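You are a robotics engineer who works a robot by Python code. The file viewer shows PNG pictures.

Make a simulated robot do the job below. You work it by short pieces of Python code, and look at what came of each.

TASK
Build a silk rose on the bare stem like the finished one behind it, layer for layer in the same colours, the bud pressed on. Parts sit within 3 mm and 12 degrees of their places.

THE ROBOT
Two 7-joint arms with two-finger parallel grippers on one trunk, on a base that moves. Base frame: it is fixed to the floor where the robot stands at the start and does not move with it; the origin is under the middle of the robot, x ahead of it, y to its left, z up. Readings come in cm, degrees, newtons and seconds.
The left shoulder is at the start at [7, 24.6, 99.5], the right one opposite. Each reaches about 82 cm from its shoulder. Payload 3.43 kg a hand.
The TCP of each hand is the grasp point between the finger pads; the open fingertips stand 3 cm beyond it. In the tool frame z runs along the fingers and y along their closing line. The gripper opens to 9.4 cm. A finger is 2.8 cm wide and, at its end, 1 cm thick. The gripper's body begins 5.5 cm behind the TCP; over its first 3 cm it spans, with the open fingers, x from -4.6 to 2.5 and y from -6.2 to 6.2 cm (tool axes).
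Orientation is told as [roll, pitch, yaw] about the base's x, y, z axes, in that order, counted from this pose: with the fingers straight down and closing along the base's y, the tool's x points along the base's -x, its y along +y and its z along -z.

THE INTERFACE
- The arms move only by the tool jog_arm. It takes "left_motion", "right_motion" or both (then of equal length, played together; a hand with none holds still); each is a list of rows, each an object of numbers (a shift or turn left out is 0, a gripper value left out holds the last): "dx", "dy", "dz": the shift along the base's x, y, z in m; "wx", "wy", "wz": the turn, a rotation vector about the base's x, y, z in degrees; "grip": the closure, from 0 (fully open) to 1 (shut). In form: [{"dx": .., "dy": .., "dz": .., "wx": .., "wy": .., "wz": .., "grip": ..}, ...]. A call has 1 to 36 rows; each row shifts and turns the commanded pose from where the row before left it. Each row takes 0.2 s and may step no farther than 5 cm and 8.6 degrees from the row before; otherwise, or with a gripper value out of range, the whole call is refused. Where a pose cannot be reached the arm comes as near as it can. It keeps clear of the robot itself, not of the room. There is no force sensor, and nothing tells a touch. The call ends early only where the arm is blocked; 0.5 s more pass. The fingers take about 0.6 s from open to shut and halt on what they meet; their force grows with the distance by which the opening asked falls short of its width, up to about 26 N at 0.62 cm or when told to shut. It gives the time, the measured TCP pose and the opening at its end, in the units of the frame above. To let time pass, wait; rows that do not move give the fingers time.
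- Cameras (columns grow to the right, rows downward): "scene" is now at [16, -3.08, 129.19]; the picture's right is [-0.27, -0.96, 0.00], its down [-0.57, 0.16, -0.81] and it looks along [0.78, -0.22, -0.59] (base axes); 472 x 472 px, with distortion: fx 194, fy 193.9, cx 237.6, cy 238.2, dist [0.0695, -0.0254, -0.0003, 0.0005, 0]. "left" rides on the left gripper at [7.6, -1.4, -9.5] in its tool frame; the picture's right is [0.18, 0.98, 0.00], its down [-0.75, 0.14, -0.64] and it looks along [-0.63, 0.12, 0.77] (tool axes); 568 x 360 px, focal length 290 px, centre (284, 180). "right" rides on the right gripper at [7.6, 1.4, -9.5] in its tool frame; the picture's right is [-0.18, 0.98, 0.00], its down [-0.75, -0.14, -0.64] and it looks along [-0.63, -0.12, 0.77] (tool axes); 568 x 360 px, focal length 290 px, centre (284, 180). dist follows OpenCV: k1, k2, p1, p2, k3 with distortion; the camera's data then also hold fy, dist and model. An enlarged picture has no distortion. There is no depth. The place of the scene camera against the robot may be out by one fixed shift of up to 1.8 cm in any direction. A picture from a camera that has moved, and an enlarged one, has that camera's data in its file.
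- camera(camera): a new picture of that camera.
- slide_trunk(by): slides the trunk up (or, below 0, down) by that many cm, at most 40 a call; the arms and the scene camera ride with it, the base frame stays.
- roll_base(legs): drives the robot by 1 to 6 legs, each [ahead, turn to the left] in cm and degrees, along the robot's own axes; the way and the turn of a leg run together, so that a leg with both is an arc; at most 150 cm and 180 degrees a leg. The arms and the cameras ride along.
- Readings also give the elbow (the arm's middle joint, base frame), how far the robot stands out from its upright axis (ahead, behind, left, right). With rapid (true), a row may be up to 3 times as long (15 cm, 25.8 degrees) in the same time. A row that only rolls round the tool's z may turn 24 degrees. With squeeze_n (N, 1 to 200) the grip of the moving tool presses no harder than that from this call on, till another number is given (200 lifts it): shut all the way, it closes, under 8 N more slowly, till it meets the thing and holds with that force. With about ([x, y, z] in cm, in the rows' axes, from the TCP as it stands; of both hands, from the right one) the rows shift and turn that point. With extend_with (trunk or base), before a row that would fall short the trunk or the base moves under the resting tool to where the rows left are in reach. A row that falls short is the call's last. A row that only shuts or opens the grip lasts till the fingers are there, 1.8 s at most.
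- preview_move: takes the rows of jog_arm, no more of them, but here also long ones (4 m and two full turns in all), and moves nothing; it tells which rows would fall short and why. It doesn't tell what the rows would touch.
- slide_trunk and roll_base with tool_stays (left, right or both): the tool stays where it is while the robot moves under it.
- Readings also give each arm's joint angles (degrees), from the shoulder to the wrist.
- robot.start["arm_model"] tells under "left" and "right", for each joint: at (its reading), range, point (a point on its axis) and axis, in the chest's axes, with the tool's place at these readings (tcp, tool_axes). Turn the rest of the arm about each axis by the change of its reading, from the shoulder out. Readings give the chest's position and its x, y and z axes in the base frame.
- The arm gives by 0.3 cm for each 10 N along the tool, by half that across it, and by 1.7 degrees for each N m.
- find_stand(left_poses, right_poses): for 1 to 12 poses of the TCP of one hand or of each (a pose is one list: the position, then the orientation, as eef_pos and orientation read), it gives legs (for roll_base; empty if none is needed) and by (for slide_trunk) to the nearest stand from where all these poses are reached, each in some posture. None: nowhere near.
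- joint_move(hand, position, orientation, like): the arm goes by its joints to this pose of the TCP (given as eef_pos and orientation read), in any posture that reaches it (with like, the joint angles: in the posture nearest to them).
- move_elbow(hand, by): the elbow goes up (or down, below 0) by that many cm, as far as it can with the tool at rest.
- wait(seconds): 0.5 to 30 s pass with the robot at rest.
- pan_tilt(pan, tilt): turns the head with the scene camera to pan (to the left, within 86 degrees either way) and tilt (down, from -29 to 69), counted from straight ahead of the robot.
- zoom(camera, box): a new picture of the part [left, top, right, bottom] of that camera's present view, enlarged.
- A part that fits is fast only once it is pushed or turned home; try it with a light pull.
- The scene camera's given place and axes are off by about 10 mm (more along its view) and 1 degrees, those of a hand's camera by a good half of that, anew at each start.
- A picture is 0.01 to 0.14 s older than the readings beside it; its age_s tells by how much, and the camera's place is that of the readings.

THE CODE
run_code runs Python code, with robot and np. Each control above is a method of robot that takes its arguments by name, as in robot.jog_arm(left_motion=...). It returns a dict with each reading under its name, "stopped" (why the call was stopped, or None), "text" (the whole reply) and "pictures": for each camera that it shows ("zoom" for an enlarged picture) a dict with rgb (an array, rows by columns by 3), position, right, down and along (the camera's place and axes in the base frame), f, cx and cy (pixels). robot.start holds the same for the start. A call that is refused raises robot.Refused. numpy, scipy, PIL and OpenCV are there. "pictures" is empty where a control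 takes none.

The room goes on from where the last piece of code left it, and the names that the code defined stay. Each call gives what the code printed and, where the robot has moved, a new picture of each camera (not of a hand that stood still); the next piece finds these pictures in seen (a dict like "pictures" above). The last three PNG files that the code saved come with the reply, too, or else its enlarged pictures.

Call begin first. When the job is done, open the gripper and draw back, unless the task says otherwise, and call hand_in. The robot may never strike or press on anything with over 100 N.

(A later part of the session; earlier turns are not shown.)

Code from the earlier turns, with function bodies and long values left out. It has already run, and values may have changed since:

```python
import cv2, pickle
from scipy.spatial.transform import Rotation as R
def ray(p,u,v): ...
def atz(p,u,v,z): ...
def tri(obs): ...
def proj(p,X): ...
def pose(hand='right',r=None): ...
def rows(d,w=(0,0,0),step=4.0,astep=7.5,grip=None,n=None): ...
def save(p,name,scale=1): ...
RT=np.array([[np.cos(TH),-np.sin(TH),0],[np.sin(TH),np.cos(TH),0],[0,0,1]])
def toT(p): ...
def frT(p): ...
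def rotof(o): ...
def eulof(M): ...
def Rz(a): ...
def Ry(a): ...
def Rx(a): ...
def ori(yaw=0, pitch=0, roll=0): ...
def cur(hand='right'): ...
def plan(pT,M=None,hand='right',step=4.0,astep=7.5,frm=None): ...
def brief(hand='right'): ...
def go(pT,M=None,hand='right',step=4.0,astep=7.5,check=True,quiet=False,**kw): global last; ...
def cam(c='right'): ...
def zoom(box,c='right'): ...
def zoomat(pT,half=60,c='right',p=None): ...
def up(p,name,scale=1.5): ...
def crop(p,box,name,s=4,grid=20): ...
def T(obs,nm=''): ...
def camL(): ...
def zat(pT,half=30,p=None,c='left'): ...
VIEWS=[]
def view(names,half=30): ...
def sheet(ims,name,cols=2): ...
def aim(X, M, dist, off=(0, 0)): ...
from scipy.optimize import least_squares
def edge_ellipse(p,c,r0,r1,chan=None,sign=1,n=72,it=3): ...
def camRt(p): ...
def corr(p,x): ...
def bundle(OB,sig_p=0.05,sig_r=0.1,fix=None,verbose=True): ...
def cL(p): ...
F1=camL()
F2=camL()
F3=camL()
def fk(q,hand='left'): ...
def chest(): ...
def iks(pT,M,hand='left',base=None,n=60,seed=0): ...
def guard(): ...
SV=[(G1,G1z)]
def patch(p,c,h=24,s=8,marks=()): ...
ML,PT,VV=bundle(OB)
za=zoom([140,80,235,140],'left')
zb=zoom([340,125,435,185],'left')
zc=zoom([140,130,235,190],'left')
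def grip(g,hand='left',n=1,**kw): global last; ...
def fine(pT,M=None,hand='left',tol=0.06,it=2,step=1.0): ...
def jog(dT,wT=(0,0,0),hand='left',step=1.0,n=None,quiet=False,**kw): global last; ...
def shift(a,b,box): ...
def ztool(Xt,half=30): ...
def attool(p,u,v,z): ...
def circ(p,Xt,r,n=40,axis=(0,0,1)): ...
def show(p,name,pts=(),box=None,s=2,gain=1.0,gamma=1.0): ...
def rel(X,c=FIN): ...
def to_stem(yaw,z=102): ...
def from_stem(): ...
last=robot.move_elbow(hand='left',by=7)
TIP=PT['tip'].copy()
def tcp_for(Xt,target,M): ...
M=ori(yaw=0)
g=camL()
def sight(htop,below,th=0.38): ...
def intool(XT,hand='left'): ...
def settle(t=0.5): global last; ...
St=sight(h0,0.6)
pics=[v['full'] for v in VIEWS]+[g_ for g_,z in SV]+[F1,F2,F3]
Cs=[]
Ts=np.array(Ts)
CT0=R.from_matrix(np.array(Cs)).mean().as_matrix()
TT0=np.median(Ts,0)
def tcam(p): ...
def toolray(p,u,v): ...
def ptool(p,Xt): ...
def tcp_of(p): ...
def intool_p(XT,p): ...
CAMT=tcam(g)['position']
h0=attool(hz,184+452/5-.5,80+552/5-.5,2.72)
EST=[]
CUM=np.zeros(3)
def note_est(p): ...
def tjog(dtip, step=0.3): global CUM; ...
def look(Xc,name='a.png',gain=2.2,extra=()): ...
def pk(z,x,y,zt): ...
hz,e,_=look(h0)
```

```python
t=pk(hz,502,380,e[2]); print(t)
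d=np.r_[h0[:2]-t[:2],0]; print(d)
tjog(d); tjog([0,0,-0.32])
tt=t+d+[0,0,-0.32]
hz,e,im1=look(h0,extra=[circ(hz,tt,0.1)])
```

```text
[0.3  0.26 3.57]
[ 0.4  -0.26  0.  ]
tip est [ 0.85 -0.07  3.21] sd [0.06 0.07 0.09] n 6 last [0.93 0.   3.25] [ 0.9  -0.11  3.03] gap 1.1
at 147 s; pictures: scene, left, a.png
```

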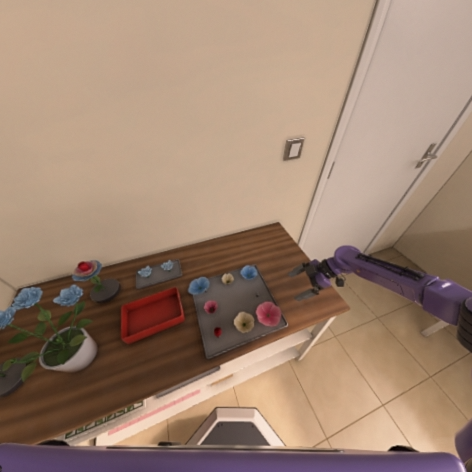

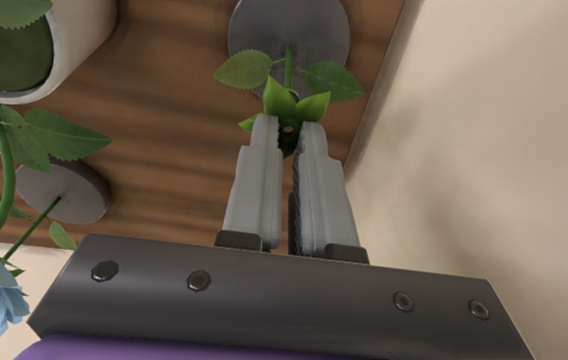

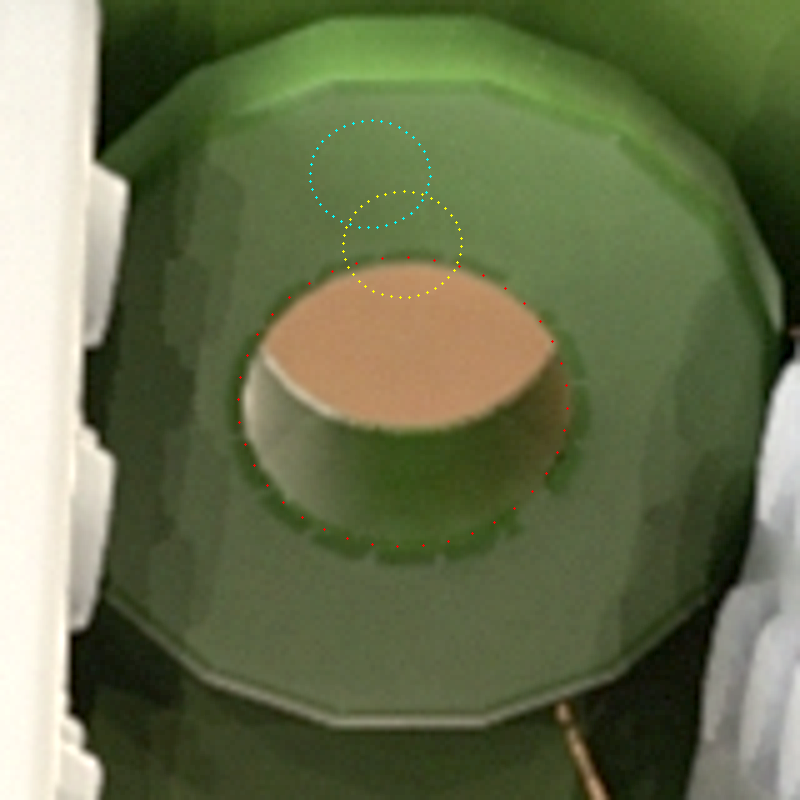

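```python
tjog([0,0,0.2]); tjog([-0.25,0,0])
hz,e,im1=look(h0)
```

```text
tip est [ 0.61 -0.07  3.4 ] sd [0.06 0.06 0.08] n 8 last [ 0.69 -0.02  3.36] [ 0.62 -0.07  3.32] gap 1.1
at 150 s; pictures: scene, a.png
```

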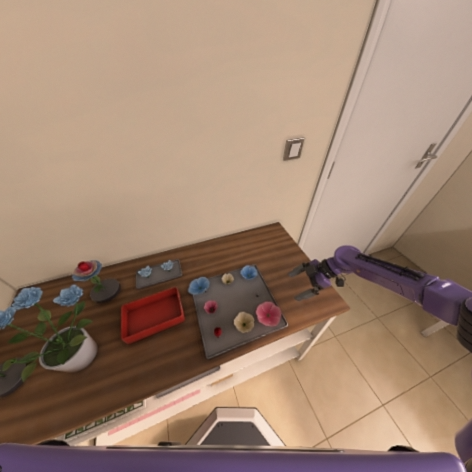

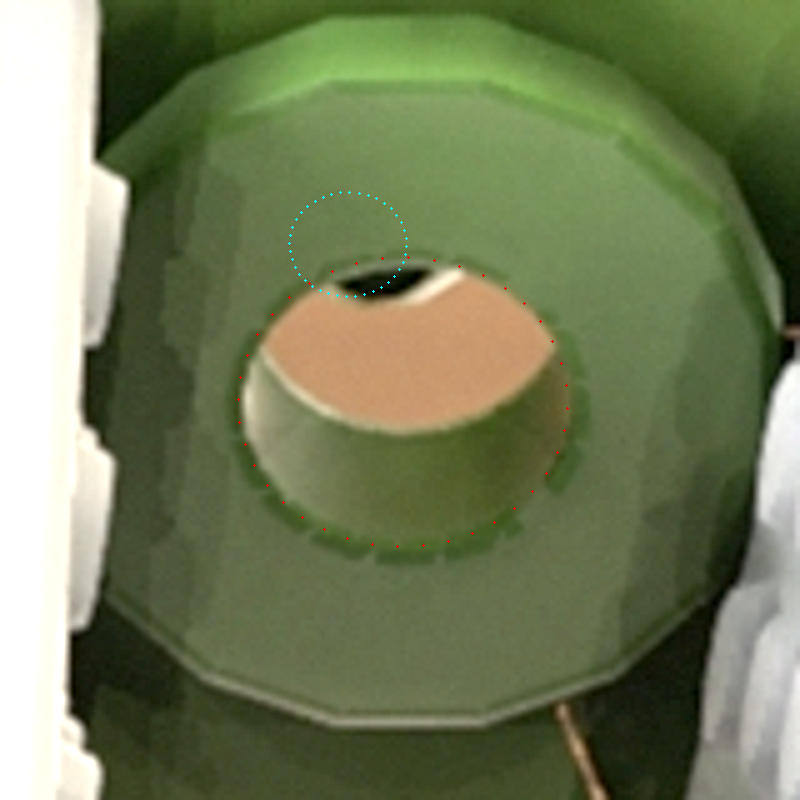

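```python
t=pk(hz,380,243,3.35); print(t,h0)
tjog([0.03,0.02,-0.3],step=0.15)
hz,e,im1=look(h0)
```

```text
[ 0.65 -0.02  3.35] [0.71 0.01 2.72]
tip est [ 0.62 -0.03  3.09] sd [0.07 0.06 0.07] n 10 last [0.58 0.03 3.08] [0.5  0.02 3.08] gap 1.1
at 151 s; pictures: scene, left, a.png
```

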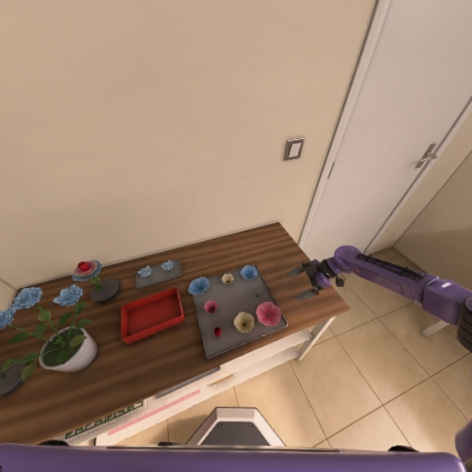

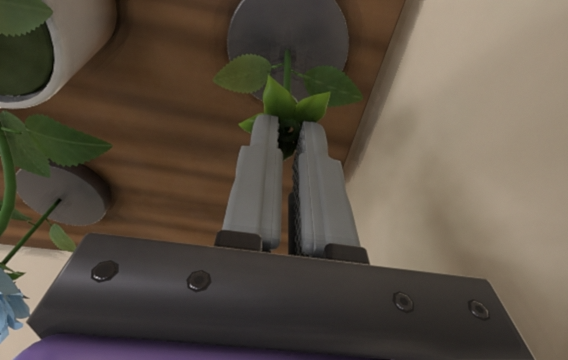

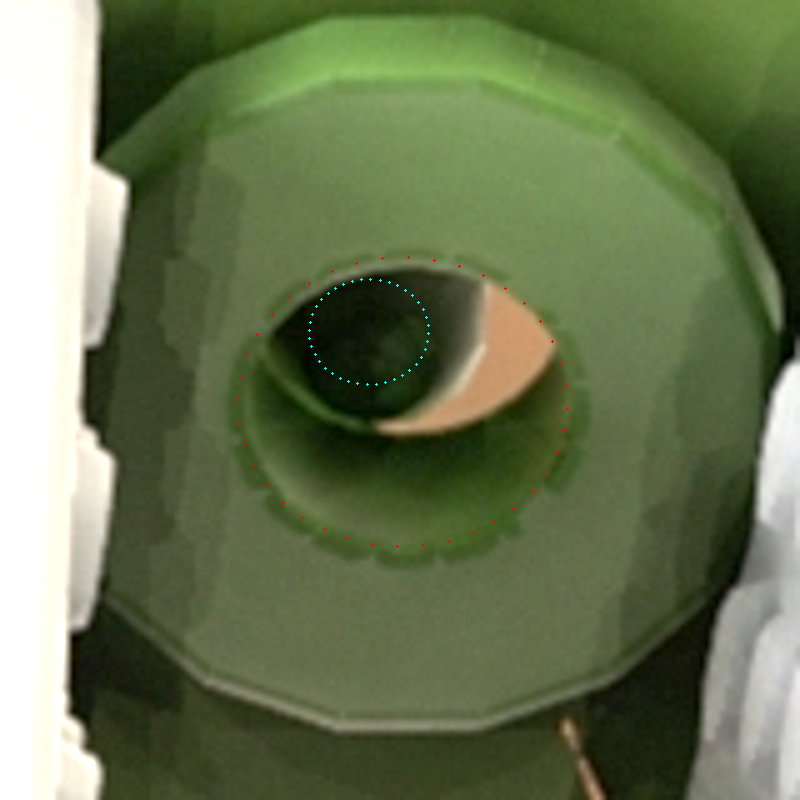

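```python
t=pk(hz,372,362,3.06); print(t,h0)
tjog([0.09,0.04,-0.1]); tjog([0,0,-0.3],step=0.15)
hz,e,im1=look(h0)
```

```text
[ 0.58 -0.02  3.06] [0.71 0.01 2.72]
tip est [0.7  0.02 2.68] sd [0.07 0.07 0.08] n 12 last [0.59 0.04 2.56] [0.72 0.13 2.66] gap 1.1
at 154 s; pictures: scene, left, a.png
```

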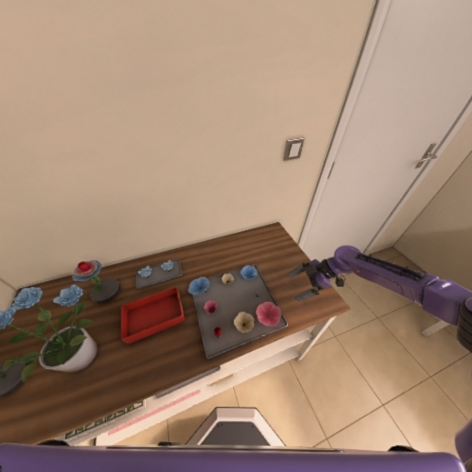

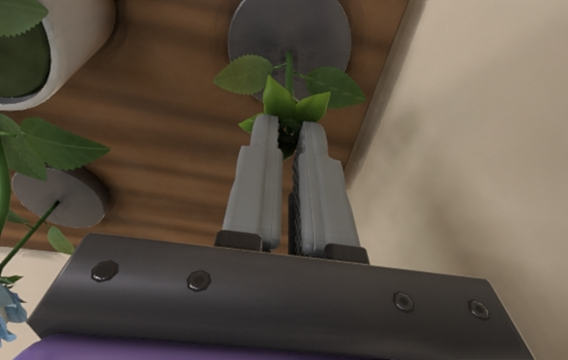

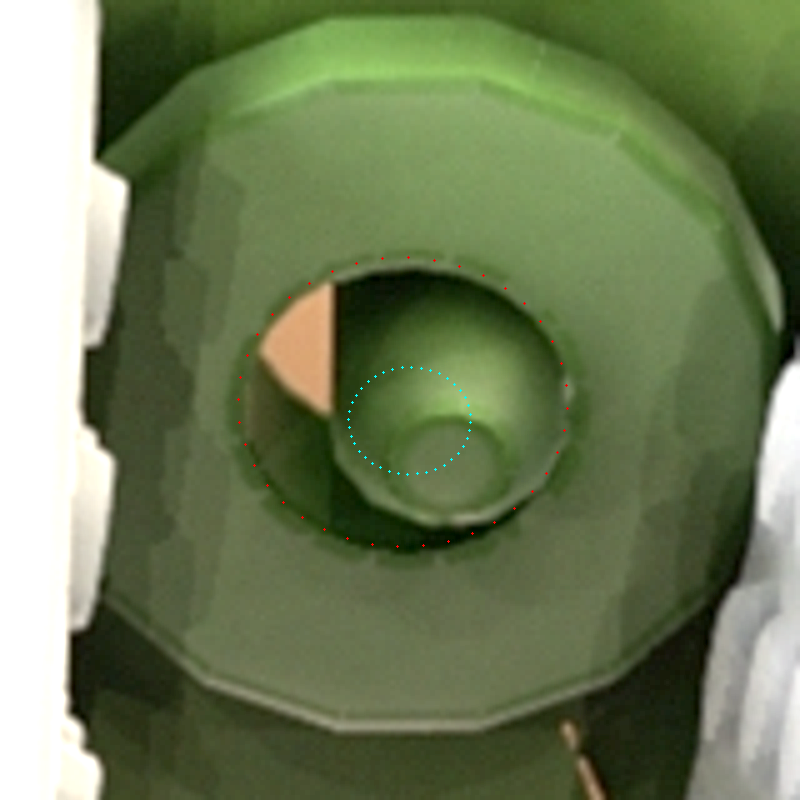

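```python
tjog([0.0,-0.05,-0.9],step=0.2)
z1=ztool(h0+[0,0,-1],50)
tjog([0,0,-1.15],step=0.2); brief('left')
z2=ztool(h0+[0,0,-1],50)
sheet([show(z1,None,gain=1.8,s=1),show(z2,None,gain=1.8,s=1)],'a.png'); print(intool(PT['collar']),intool_p(PT['collar'],z2))
```

```text
left T [84.04 45.77 94.46] rpy [-0.1  0.2  0.1] gap 1.1 q [ 99.5 109.7  64.9  81.9 -65.  -87.8  19. ] elb [ 52.65  39.02 122.96] t 157.8 stop None
[ 0.7  -0.12  3.43] [ 0.76 -0.04  3.33]
at 158 s; pictures: scene, left, a.png
```

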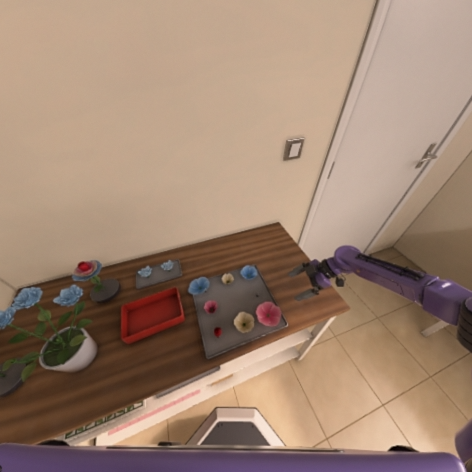

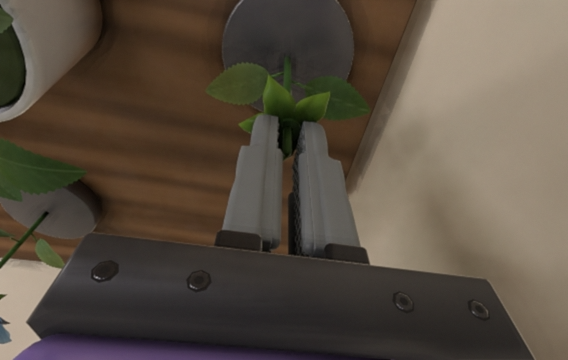

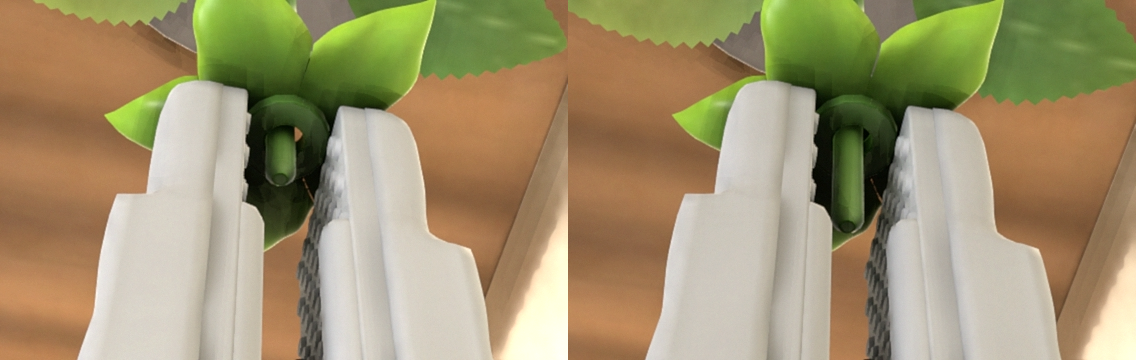

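```python
tjog([0,0.02,-0.16])
grip(0.72); settle()
jog([0,0,5.0],step=1.5)
grip(0.0)
g=camL(); z1=zat(TIP+[0,0,-1.5],60,g)
go([77,44.5,100],ori(yaw=10),hand='left',step=2); guard()
g2=camL(); z2=zat(TIP+[0,0,-1.5],45,g2)
sheet([show(z1,None,[proj(cL(z1),frT(TIP)),proj(cL(z1),frT(TIP+[0,0,-2.32]))],gain=1.5,s=1),show(z2,None,[proj(cL(z2),frT(TIP)),proj(cL(z2),frT(TIP+[0,0,-2.32]))],gain=1.5,s=1)],'a.png')
```

```text
gap 2.59 None
left T [84.06 45.76 99.2 ] rpy [-0.1  0.1  0.2] gap 2.59 q [ 98.6 112.1  73.7  84.9 -62.3 -98.   23.8] elb [ 51.49  38.99 123.4 ] t 161.0 stop None
gap 9.41 None
left T [ 77.12  44.34 100.2 ] rpy [ 0.1  0.  10. ] gap 9.41 q [  95.1  126.6   78.4  101.4  -63.9 -100.1   36.7] elb [ 44.1   38.95 123.25] t 163.4 stop None
at 163 s; pictures: scene, left, a.png
```

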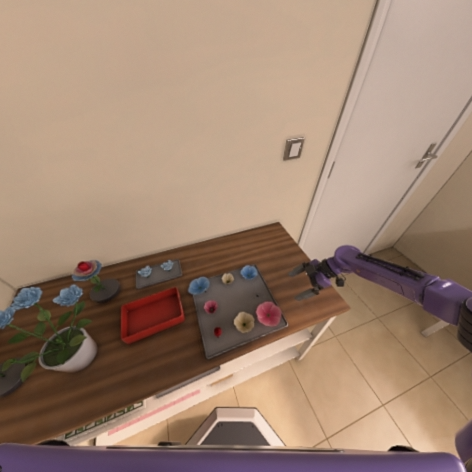

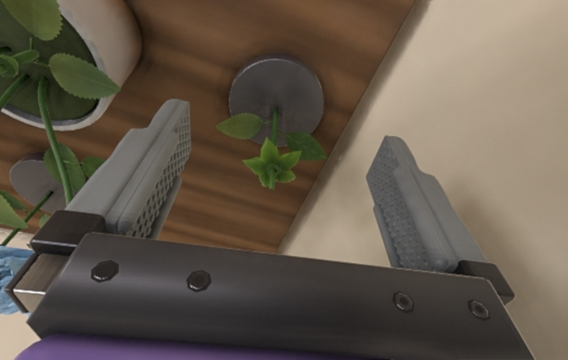

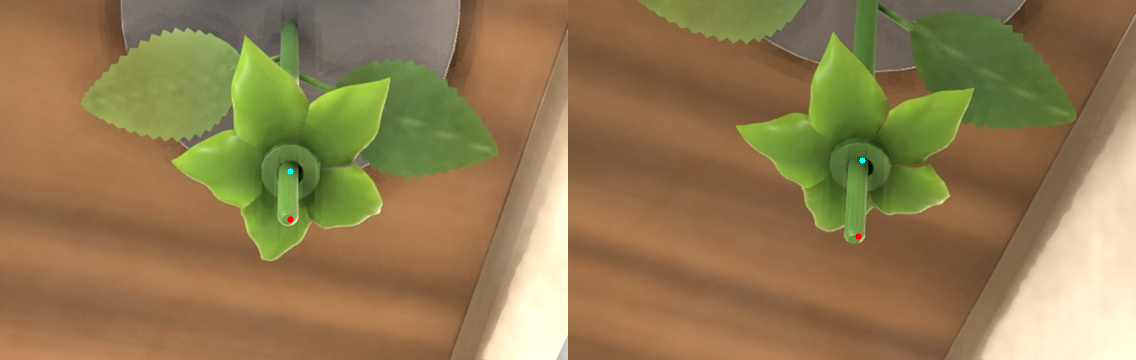

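```python
from_stem()
last=robot.move_elbow(hand='left',by=12); brief('left')
BL=np.array([93.1,-15.6,80.3])
BV=[]
for yaw,pitch,dist,off in [(-15,0,26,(0,-10)),(-60,0,25,(0,-10)),(30,0,25,(0,-10)),(-15,-15,26,(0,-40)),(-105,0,25,(0,-20))]:
    M=ori(yaw=yaw,pitch=pitch); p=aim(BL,M,dist,off); p[2]=max(p[2],91)
    try: go(p,M,hand='left',step=3); guard()
    except RuntimeError as e:
        if 'reach' in str(e): continue
        raise
    g=camL(); BV.append(zat(BL,68,g))
sheet(BV,'a.png')
s=zoomat(BL,30,'right'); up(s,'b.png')
```

```text
left T [ 82.08 -15.12 101.96] rpy [  0.    0.2 -10.3] gap 9.41 q [  70.2   40.   105.6  107.6  -62.7 -119.7  115.6] elb [ 76.57  17.74 117.62] t 173.3 stop None
left T [ 82.21 -15.1  101.88] rpy [ -0.    0.2 -10.4] gap 9.41 q [103.6  38.6  68.1 107.6 -57.5 -88.4 101.9] elb [ 77.33  16.97 129.79] t 174.9 stop None
left T [ 88.38 -15.09  93.77] rpy [  0.1  -0.4 -14.7] gap 9.41 q [ 91.6  34.   67.6  90.5 -65.9 -80.9  84.7] elb [ 78.23  14.36 125.19] t 176.4 stop None
left T [ 90.49 -12.74  92.89] rpy [  0.1   0.4 -60.1] gap 9.41 q [ 87.8  37.7  71.8  88.5 -67.1 -83.9  35.8] elb [ 77.93  16.4  123.18] t 178.4 stop None
left T [ 89.9  -18.18  92.97] rpy [-0.  -0.3 30.2] gap 9.41 q [ 93.1  25.8  63.6  81.4 -61.5 -77.7 126.1] elb [ 78.6   10.39 125.35] t 181.6 stop None
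left T [ 94.44 -16.34  94.65] rpy [ -0.6  15.4 -15.5] gap 9.41 q [  84.8   18.9   75.4   52.7  -41.5 -103.9   69.4] elb [ 78.3    6.7  121.97] t 183.7 stop None
left T [ 93.29 -12.43  93.41] rpy [   0.6   -0.1 -105. ] gap 9.41 q [ 79.3  37.7  84.6  82.4 -70.1 -91.5 -11.4] elb [ 77.33  16.51 120.2 ] t 186.8 stop None
at 187 s; pictures: scene, left, a.png, b.png
```

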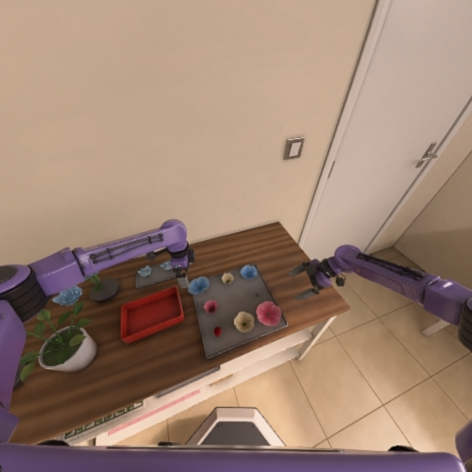

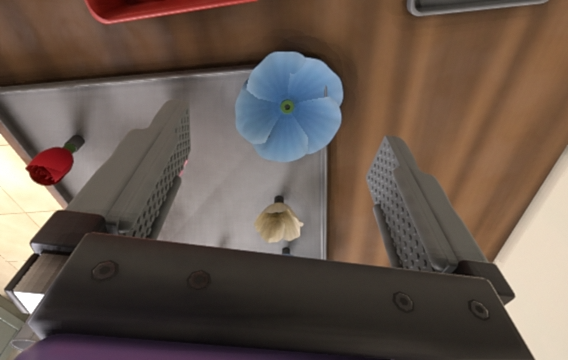

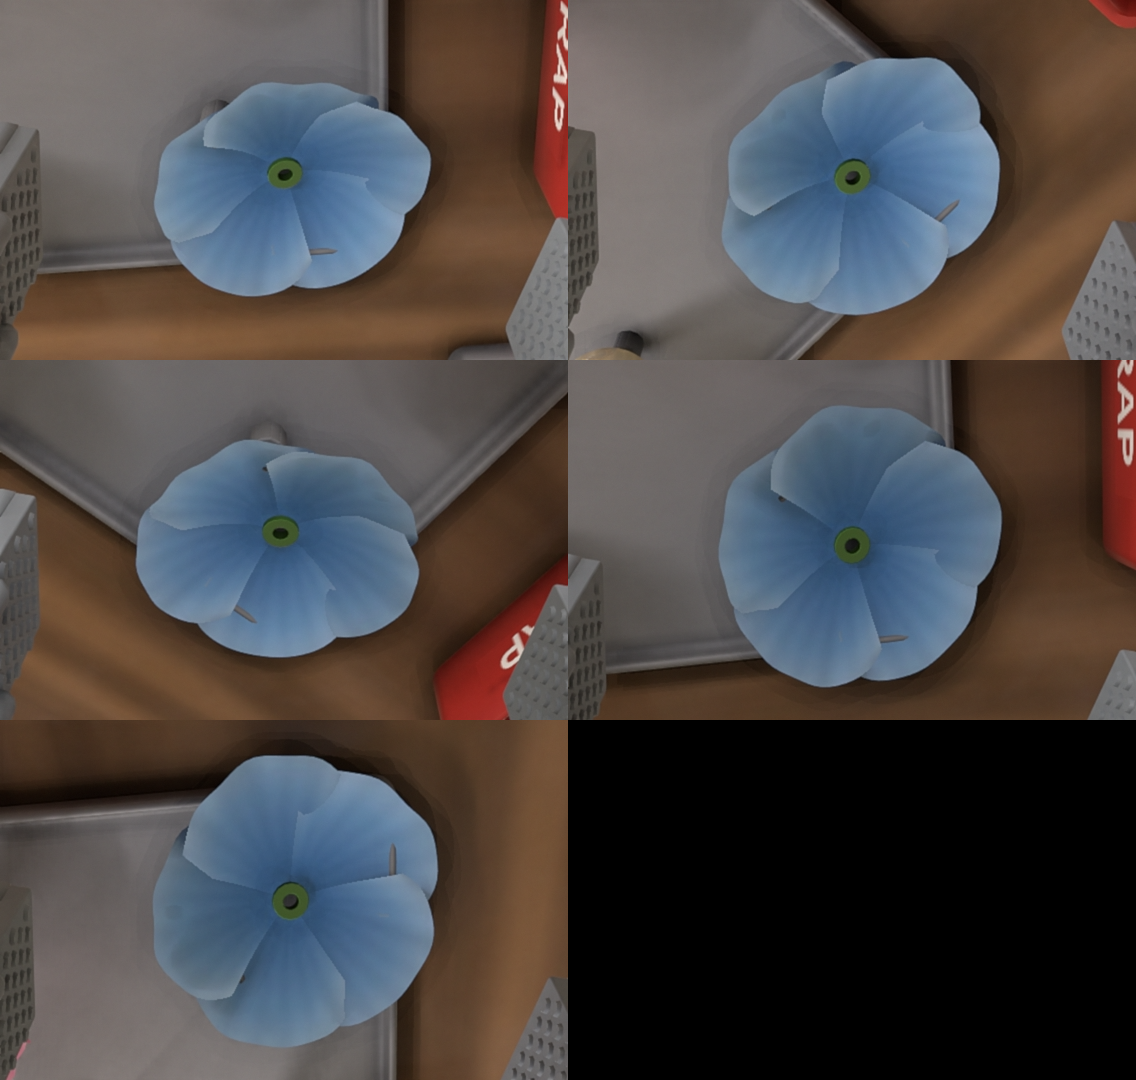

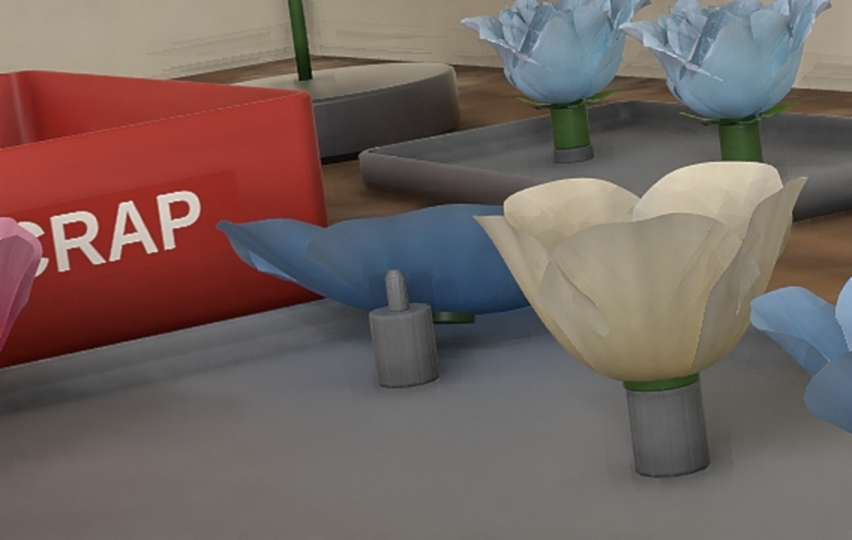

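```python
def contour(mask,seed=None):
    m=cv2.morphologyEx(mask.astype(np.uint8),cv2.MORPH_CLOSE,np.ones((3,3),np.uint8))
    cs,_=cv2.findContours(m,cv2.RETR_EXTERNAL,cv2.CHAIN_APPROX_NONE)
    if seed is not None:
        cs=[c for c in cs if cv2.pointPolygonTest(c,(float(seed[0]),float(seed[1])),False)>=0]
    return max(cs,key=cv2.contourArea)[:,0,:].astype(float)
def rays(q,UV):
    UV=np.array(UV,float)
    D=np.outer((UV[:,0]-q['cx'])/q['f'],q['right'])+np.outer((UV[:,1]-q['cy'])/q['f'],q['down'])+q['along']
    return np.array(q['position']),D
def frame(ab):
    n=np.array([ab[0],ab[1],1.]);n/=np.linalg.norm(n);e1=np.array([1,0,0])-n*n[0];e1/=np.linalg.norm(e1);return np.array([e1,np.cross(n,e1),n])
ANG=np.arange(0,360,4)
def polar(q,C,c,F,h):
    o,D=rays(q,C);o=RT.T@o;D=D@RT
    t=((c+h*F[2]-o)@F[2])/(D@F[2]);X=(o+D*t[:,None]-c)@F.T
    a=np.degrees(np.arctan2(X[:,1],X[:,0]))%360;r=np.hypot(X[:,0],X[:,1]);k=np.argsort(a)
    return np.interp(ANG,a[k],r[k],period=360),X
def bluemask(p):
    im=p['rgb'].astype(int); return (im[...,2]-im[...,0]>14)
hubs=[(285,174),(284,177),(280,172),(284,185),(290,181)]
BH=[edge_ellipse(p,c,3,11)[0] for p,c in zip(BV,hubs)]
Bc=T([(cL(p),*c) for p,c in zip(BV,BH)],'blue hub')
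# per view shift so that hub rays meet
def aligned(p,uv,X):
    q=cL(p);o,d=ray(q,*uv);X=frT(X);q['position']=q['position']+(X-o)-d*((X-o)@d);return q
BQ=[aligned(p,c,Bc) for p,c in zip(BV,BH)]
BC=[contour(bluemask(p),c) for p,c in zip(BV,hubs)]
def fr(x):
    F=frame(x[:2]);Rr=np.array([polar(q,C,Bc,F,x[2])[0] for q,C in zip(BQ,BC)]);return (Rr-Rr.mean(0)).ravel()
s=least_squares(fr,[0.1,0.2,1.5],loss='soft_l1',f_scale=0.05);print(s.x,np.std(s.fun))
F=frame(s.x[:2]);print('axis',F[2],np.degrees(np.arccos(F[2,2])))
Rr=np.array([polar(q,C,Bc,F,s.x[2])[0] for q,C in zip(BQ,BC)]).mean(0)
XY=np.c_[Rr*np.cos(np.radians(ANG)),Rr*np.sin(np.radians(ANG))]
print('ctr',XY.mean(0)*2)
def widths(XY,half=1.4):
    for a in range(0,180,6):
        d=np.array([np.cos(np.radians(a)),np.sin(np.radians(a))]);e=np.array([-d[1],d[0]])
        m=np.abs(XY@e)<half;s_=XY[m]@d;l=XY[m]@e
        print(a,'w %.2f'%(s_.max()-s_.min()),'+%.2f @%.1f'%(s_.max(),l[s_.argmax()]),'%.2f @%.1f'%(s_.min(),l[s_.argmin()]))
widths(XY)
BF,Bh,BXY=F,s.x[2],XY
import matplotlib
```

```text
blue hub [ 93.15 -15.82  79.51] [0.05 0.09 0.15 0.05 0.05]
[0.22 0.17 1.46] 0.042194087098331265
axis [0.21 0.16 0.96] 15.283041775139921
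ctr [0.02 0.  ]
0 w 9.19 +4.50 @1.0 -4.69 @-0.7
6 w 9.33 +4.60 @0.8 -4.73 @-0.2
12 w 9.39 +4.67 @0.7 -4.72 @0.3
18 w 9.41 +4.73 @0.5 -4.68 @0.5
24 w 9.36 +4.76 @0.0 -4.60 @1.0
30 w 9.25 +4.75 @-0.2 -4.49 @1.1
36 w 9.30 +4.72 @-0.3 -4.58 @-1.0
42 w 9.36 +4.68 @-0.5 -4.68 @-0.8
48 w 9.39 +4.65 @-0.3 -4.74 @-0.3
54 w 9.37 +4.62 @-0.5 -4.75 @0.2
60 w 9.30 +4.57 @-0.6 -4.72 @0.3
66 w 9.16 +4.50 @-0.8 -4.66 @0.8
72 w 9.06 +4.48 @1.0 -4.58 @1.0
78 w 9.14 +4.56 @0.5 -4.58 @-0.2
84 w 9.19 +4.62 @0.6 -4.57 @0.3
90 w 9.21 +4.69 @0.8 -4.53 @0.5
96 w 9.21 +4.75 @0.3 -4.46 @0.6
102 w 9.19 +4.77 @0.2 -4.43 @-0.8
108 w 9.24 +4.76 @-0.3 -4.48 @-0.3
114 w 9.24 +4.72 @-0.5 -4.52 @-0.5
120 w 9.20 +4.64 @-1.0 -4.56 @-0.6
126 w 9.15 +4.52 @-0.2 -4.63 @-0.5
132 w 9.16 +4.49 @-0.3 -4.67 @-0.3
138 w 9.11 +4.43 @-0.8 -4.68 @0.2
144 w 9.11 +4.43 @0.3 -4.68 @0.0
150 w 9.16 +4.48 @0.8 -4.68 @-0.2
156 w 9.23 +4.53 @0.3 -4.70 @-0.0
162 w 9.24 +4.57 @0.2 -4.67 @0.5
168 w 9.18 +4.56 @-0.3 -4.62 @0.6
174 w 9.12 +4.59 @0.8 -4.53 @0.8
Traceback (most recent call last):
  File "code59", line 43, in <module>
    import matplotlib
ModuleNotFoundError: No module named 'matplotlib'
at 187 s; pictures: none, as the robot has not moved
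```

```python
def rim3d(Q,Cs,c,F,h0,span=0.9):
    hs=np.arange(h0-span,h0+span,0.03)
    A=np.array([[polar(q,C,c,F,h)[0] for q,C in zip(Q,Cs)] for h in hs]) # h,view,ang
    sd=A.std(1); sd=(sd+np.roll(sd,1,1)+np.roll(sd,-1,1))/3; k=sd.argmin(0)
    return hs[k],A.mean(1)[k,np.arange(len(ANG))],sd.min(0)
hh,rr,sd=rim3d(BQ,BC,Bc,BF,Bh)
for a,h_,r_,s_ in zip(ANG,hh,rr,sd):
    if 120<=a<=168 or 300<=a<=348 or 56<=a<=88 or 236<=a<=268:
        X=Bc+BF.T@np.array([r_*np.cos(np.radians(a)),r_*np.sin(np.radians(a)),h_]); print(a,'h %.2f r %.2f sd %.2f'%(h_,r_,s_),X)
T([(BQ[0],334,251),(BQ[1],958-568,201),(BQ[2],255,622-360),(BQ[3],907-568,637-360),(BQ[4],393,845-720)],'tray rim poking')
```

```text
56 h 1.46 r 4.56 sd 0.02 [ 95.95 -11.95  79.77]
60 h 1.43 r 4.49 sd 0.02 [ 95.64 -11.84  79.79]
64 h 1.40 r 4.41 sd 0.02 [ 95.33 -11.76  79.81]
68 h 1.31 r 4.34 sd 0.02 [ 95.01 -11.7   79.78]
72 h 1.31 r 4.34 sd 0.02 [ 94.73 -11.59  79.82]
76 h 1.34 r 4.48 sd 0.03 [ 94.49 -11.36  79.87]
80 h 1.37 r 4.57 sd 0.03 [ 94.21 -11.19  79.93]
84 h 1.43 r 4.60 sd 0.03 [ 93.92 -11.1   80.04]
88 h 1.49 r 4.61 sd 0.02 [ 93.62 -11.05  80.16]
120 h 1.58 r 4.55 sd 0.01 [ 91.26 -11.61  80.86]
124 h 1.55 r 4.53 sd 0.01 [ 91.   -11.79  80.92]
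128 h 1.55 r 4.51 sd 0.01 [ 90.76 -11.98  81.  ]
132 h 1.49 r 4.44 sd 0.01 [ 90.55 -12.23  81.02]
136 h 1.01 r 4.26 sd 0.04 [ 90.37 -12.64  80.64]
140 h 1.04 r 4.35 sd 0.03 [ 90.11 -12.78  80.75]
144 h 1.13 r 4.39 sd 0.04 [ 89.91 -12.98  80.91]
148 h 1.34 r 4.42 sd 0.04 [ 89.76 -13.17  81.2 ]
152 h 1.49 r 4.45 sd 0.02 [ 89.62 -13.39  81.42]
156 h 1.52 r 4.50 sd 0.01 [ 89.45 -13.64  81.53]
160 h 1.55 r 4.57 sd 0.01 [ 89.27 -13.89  81.64]
164 h 1.55 r 4.60 sd 0.01 [ 89.15 -14.17  81.71]
168 h 1.58 r 4.61 sd 0.01 [ 89.07 -14.47  81.81]
236 h 1.43 r 4.73 sd 0.02 [ 90.86 -19.38  82.08]
240 h 1.49 r 4.68 sd 0.02 [ 91.17 -19.5   82.09]
244 h 1.55 r 4.61 sd 0.02 [ 91.5 -19.6  82.1]
248 h 1.61 r 4.57 sd 0.02 [ 91.81 -19.69  82.11]
252 h 1.61 r 4.56 sd 0.02 [ 92.11 -19.8   82.06]
256 h 1.58 r 4.57 sd 0.02 [ 92.4  -19.91  81.99]
260 h 1.58 r 4.57 sd 0.01 [ 92.7  -19.99  81.94]
264 h 1.61 r 4.52 sd 0.01 [ 93.02 -19.99  81.9 ]
268 h 1.61 r 4.47 sd 0.01 [ 93.33 -19.97  81.83]
300 h 1.49 r 4.54 sd 0.02 [ 95.68 -19.54  81.12]
304 h 1.55 r 4.53 sd 0.02 [ 95.95 -19.37  81.1 ]
308 h 1.55 r 4.57 sd 0.02 [ 96.23 -19.23  81.01]
312 h 1.55 r 4.61 sd 0.02 [ 96.49 -19.06  80.93]
316 h 1.52 r 4.65 sd 0.02 [ 96.73 -18.88  80.81]
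320 h 1.55 r 4.62 sd 0.02 [ 96.93 -18.63  80.76]
324 h 1.58 r 4.59 sd 0.01 [ 97.11 -18.36  80.71]
328 h 1.58 r 4.60 sd 0.02 [ 97.29 -18.11  80.63]
332 h 1.46 r 4.69 sd 0.02 [ 97.5  -17.9   80.42]
336 h 1.43 r 4.71 sd 0.02 [ 97.66 -17.64  80.31]
340 h 1.40 r 4.71 sd 0.02 [ 97.77 -17.34  80.21]
344 h 1.40 r 4.65 sd 0.02 [ 97.81 -17.02  80.15]
348 h 1.40 r 4.55 sd 0.02 [ 97.79 -16.69  80.1 ]
tray rim poking [ 96.52 -14.19  79.42] [0.05 0.02 0.01 0.04 0.02]
at 187 s; pictures: none, as the robot has not moved
```

```python
RIM=np.array([Bc+BF.T@np.array([r_*np.cos(np.radians(a)),r_*np.sin(np.radians(a)),h_]) for a,h_,r_ in zip(ANG,np.clip(hh,1.3,1.62),rr)])
M=ori(yaw=-140)
go([93.64,-15.55,90],M,hand='left',step=2); guard()
go([93.64,-15.55,85.6],M,hand='left',step=1.5); guard(); settle()
def hub_from(p,zT,c0=None,r=(3,14)):
    pass
g=camL(); z=zoom([124,20,444,223],'left')
def ovl(z,XT,off=np.zeros(3)):
    return np.array([ptool(z,intool_p(X,z)+off) for X in np.atleast_2d(XT)])
show(z,'a.png',[ovl(z,RIM),ovl(z,Bc)],s=2,gain=1.3)
print(intool(Bc),intool_p(Bc,z))
```

```text
left T [ 93.57 -15.44  90.08] rpy [  -0.4   -0.1 -139.8] gap 9.41 q [ 73.8  29.8  87.6  72.5 -73.2 -91.  -48.2] elb [ 77.41  12.37 117.75] t 188.3 stop None
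left T [ 93.74 -15.74  85.45] rpy [  -0.1    0.  -139.9] gap 9.41 q [ 69.3  26.7  87.5  66.6 -77.9 -85.5 -52.3] elb [ 76.66  11.07 115.45] t 189.5 stop None
[-0.52 -0.3   5.94] [-0.48 -0.15  5.96]
at 190 s; pictures: scene, left, a.png
```

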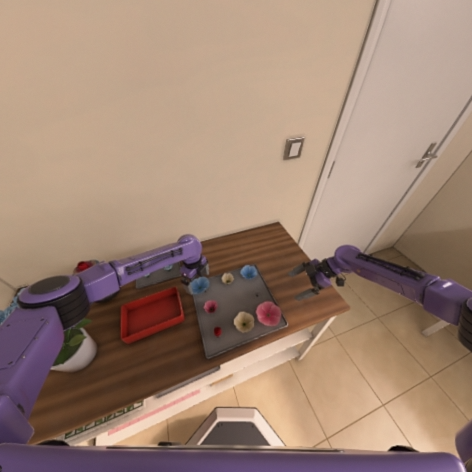

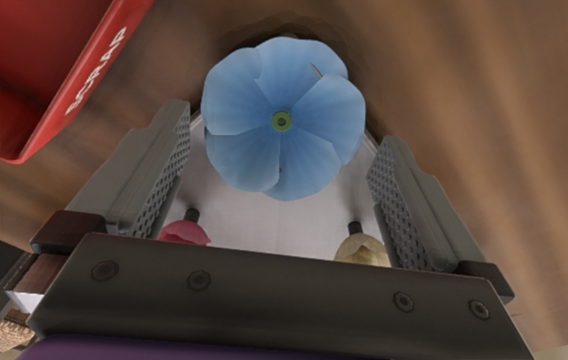

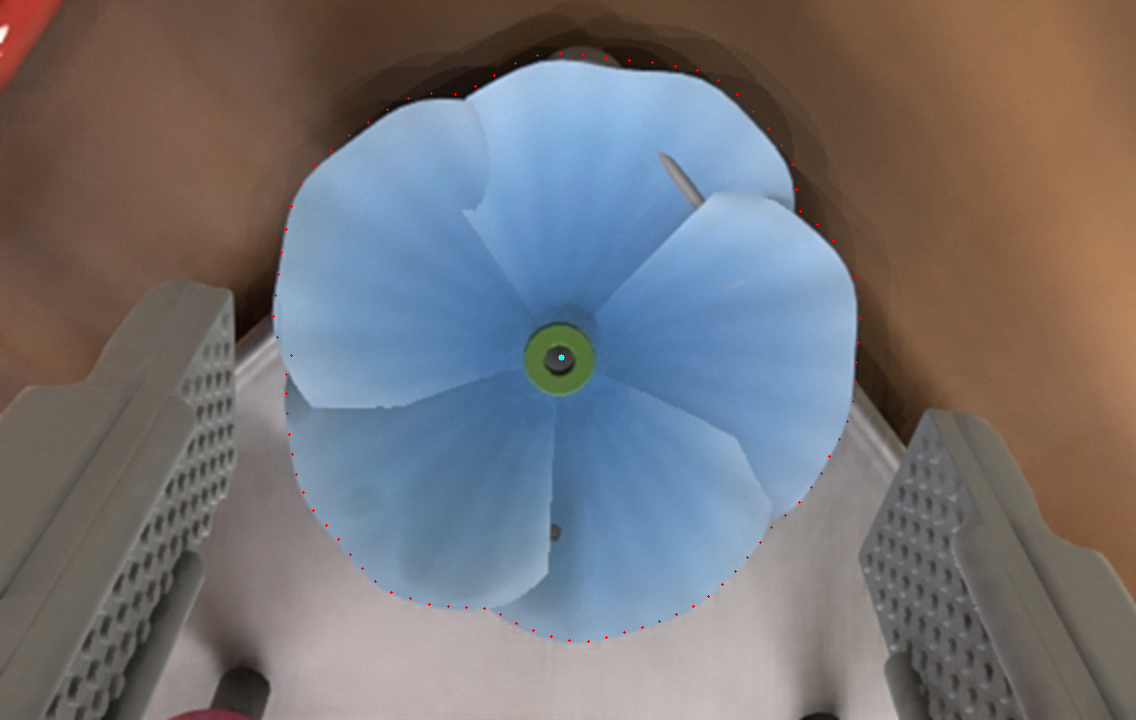

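```python
for p,uv in ((za,(296,130)),(zc,(304,128)),(zb,(271,61)),(zb,(153,314))): print(attool(p,*uv,3.0))
def fit_rim(z,RIMT,hubT,maskf,hub_r=(3,13),excl=None):
    P0=np.array([intool_p(X,z) for X in RIMT]);H0=intool_p(hubT,z)
    hc=edge_ellipse(z,ptool(z,H0),*hub_r)[0]
    C=contour(maskf(z),hc).astype(np.float32)
    def f(o):
        uv=np.array([ptool(z,X+o) for X in P0])
        d=np.array([cv2.pointPolygonTest(C,(float(a),float(b)),True) for a,b in uv])
        return np.r_[d,3*(ptool(z,H0+o)-hc),o[2]/0.05]
    s=least_squares(f,np.zeros(3),diff_step=None,x_scale=0.1,loss='soft_l1',jac=lambda o:np.array([(f(o+e*0.02)-f(o-e*0.02))/0.04 for e in np.eye(3)]).T)
    P=P0+s.x;m=np.abs(P[:,0])<1.5
    lo,hi=P[m][P[m,1].argmin()],P[m][P[m,1].argmax()]
    print('off',s.x,'hub',H0+s.x,'lo',lo,'hi',hi,'rms',np.std(s.fun)); return P,H0+s.x,lo,hi
P_,H_,lo,hi=fit_rim(z,RIM,Bc,bluemask)
```

```text
[ 1.24 -4.81  3.  ]
[-1.6  -4.81  3.  ]
[1.23 4.91 3.  ]
[-1.57  4.91  3.  ]
off [-0.1  -0.01  0.05] hub [-0.58 -0.16  6.01] lo [ 0.07 -4.64  4.52] hi [0.19 4.49 4.71] rms 0.6211825044598714
at 190 s; pictures: none, as the robot has not moved
```

```python
def tj(dtip,step=0.3):
    p,C=cur('left'); jog(toT(-C@np.array(dtip,float)),step=step,quiet=True); settle()
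tj([0,0.125,-1.05],step=0.35)
z=zoom([124,20,444,223],'left'); P_,H_,lo,hi=fit_rim(z,RIM,Bc,bluemask); print('centre err',(lo[1]+hi[1])/2-0.05)
show(z,'a.png',[np.array([ptool(z,X) for X in P_])],s=2,gain=1.3); brief('left')
```

```text
off [-0.13 -0.01  0.08] hub [-0.54  0.02  4.97] lo [ 0.11 -4.46  3.48] hi [0.23 4.67 3.68] rms 0.6652109736597527
centre err 0.05305931795793288
left T [ 93.64 -15.47  84.34] rpy [  -0.1    0.  -139.9] gap 9.41 q [ 68.5  26.3  87.   65.7 -78.8 -84.  -53. ] elb [ 76.6   10.8  114.96] t 191.6 stop None
at 192 s; pictures: scene, left, a.png
```

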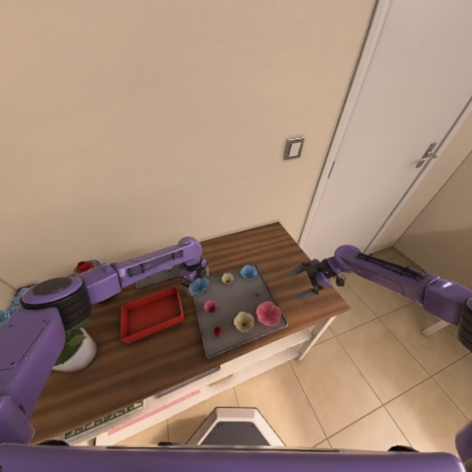

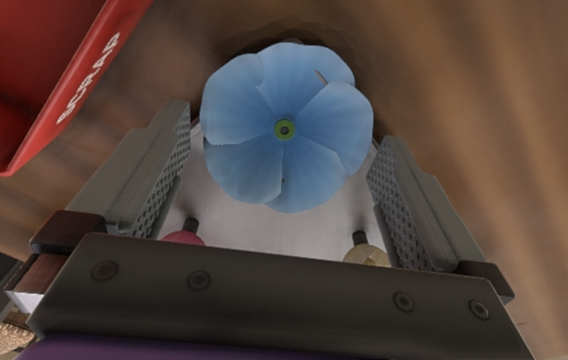

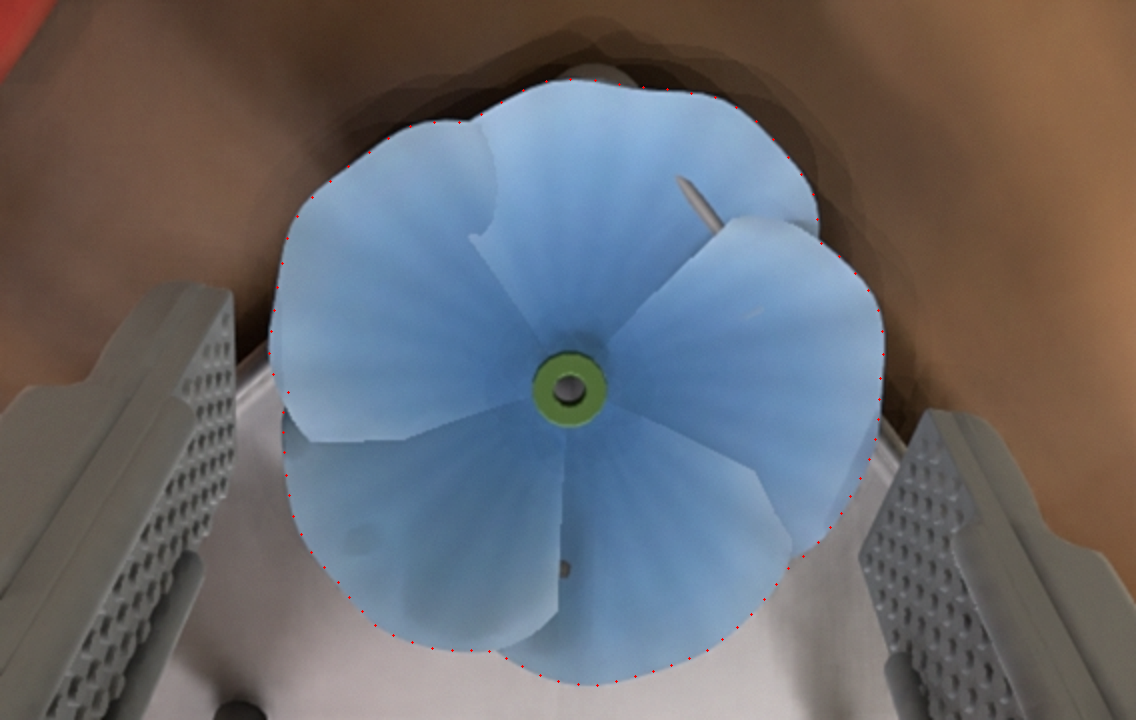

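```python
tj([0,-0.04,-0.8],step=0.2)
z=zoom([124,20,444,223],'left'); P_,H_,lo,hi=fit_rim(z,RIM,Bc,bluemask); ce=(lo[1]+hi[1])/2-0.05; print('centre err',ce)
i1=show(z,None,[np.array([ptool(z,X) for X in P_])],s=1,gain=1.3)
tj([0,-np.clip(ce,-0.05,0.05),-0.6],step=0.2)
z=zoom([124,20,444,223],'left'); P_,H_,lo,hi=fit_rim(z,RIM,Bc,bluemask); print('centre err',(lo[1]+hi[1])/2-0.05)
show(z,'b.png',[np.array([ptool(z,X) for X in P_])],s=2,gain=1.3); brief('left')
s=zoomat(BL,30,'right'); sheet([i1,s['rgb'][::-1,::-1]],'a.png')
```

```text
off [-0.03 -0.13  0.09] hub [-0.48 -0.01  4.16] lo [ 0.18 -4.49  2.68] hi [0.29 4.64 2.86] rms 0.7172838370698373
centre err 0.021779082226473886
off [-0.06  0.04  0.04] hub [-0.54 -0.14  3.59] lo [ 0.12 -4.62  2.09] hi [0.23 4.52 2.3 ] rms 3.117371608851942
centre err -0.09971881611450568
left T [ 93.65 -15.67  82.94] rpy [  -0.1    0.  -139.9] gap 9.41 q [ 67.5  24.7  86.3  62.9 -79.4 -82.1 -54.8] elb [ 76.31  10.21 114.61] t 195.1 stop None
at 195 s; pictures: scene, left, b.png, a.png
```

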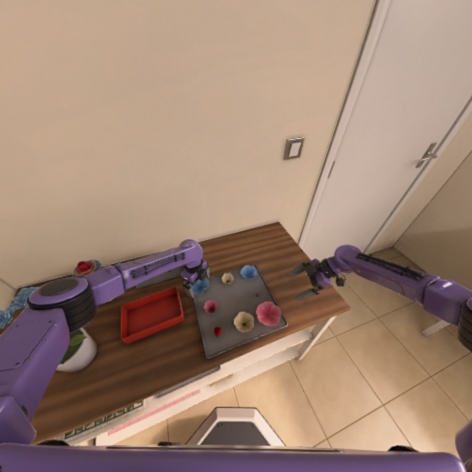

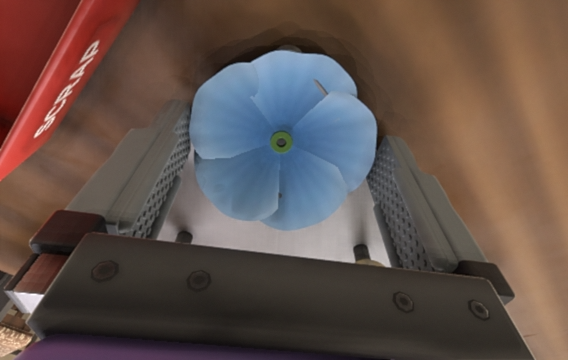

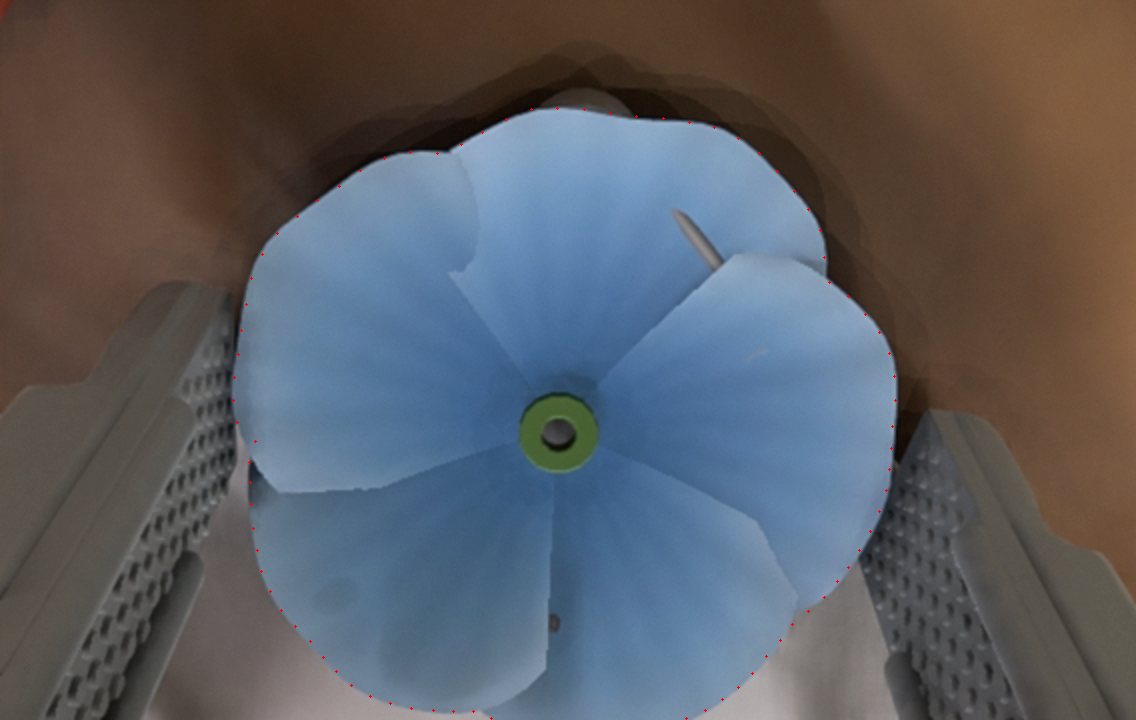

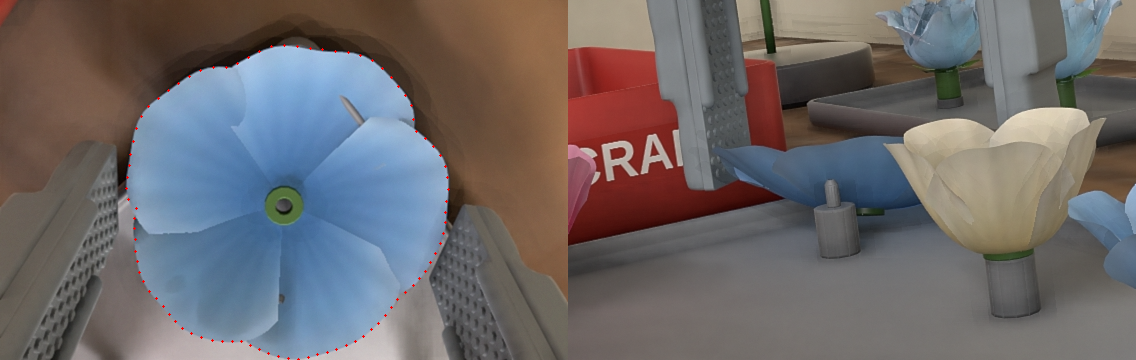

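```python
tj([0,0.05,-0.1])
grip(1.0,squeeze_n=5); settle(); brief('left')
BOX=[114,30,454,245]
z=zoom(BOX,'left'); i1=z
jog([0,0,0.6],step=0.2); jog([0,0,2.4],step=0.6); settle()
z=zoom(BOX,'left'); s=zoomat(BL+[0,0,3],32,'right')
sheet([i1,z,s['rgb'][::-1,::-1]],'a.png')
```

```text
gap 8.6 None
left T [ 93.7  -15.54  82.87] rpy [  -0.1    0.  -139.9] gap 8.59 q [ 67.4  25.   86.2  63.2 -79.5 -81.9 -54.7] elb [ 76.32  10.7  114.52] t 197.7 stop None
left T [ 93.61 -15.67  83.57] rpy [  -0.1    0.  -139.9] gap 8.59 q [ 68.2  25.4  86.   64.2 -79.  -82.6 -54. ] elb [ 76.51  10.42 115.02] t 198.9 stop None
left T [ 93.62 -15.62  85.92] rpy [  -0.1    0.  -139.9] gap 8.59 q [ 70.   27.3  87.1  67.8 -77.5 -85.8 -51.6] elb [ 77.15  11.56 115.96] t 200.2 stop None
at 201 s; pictures: scene, left, a.png
```

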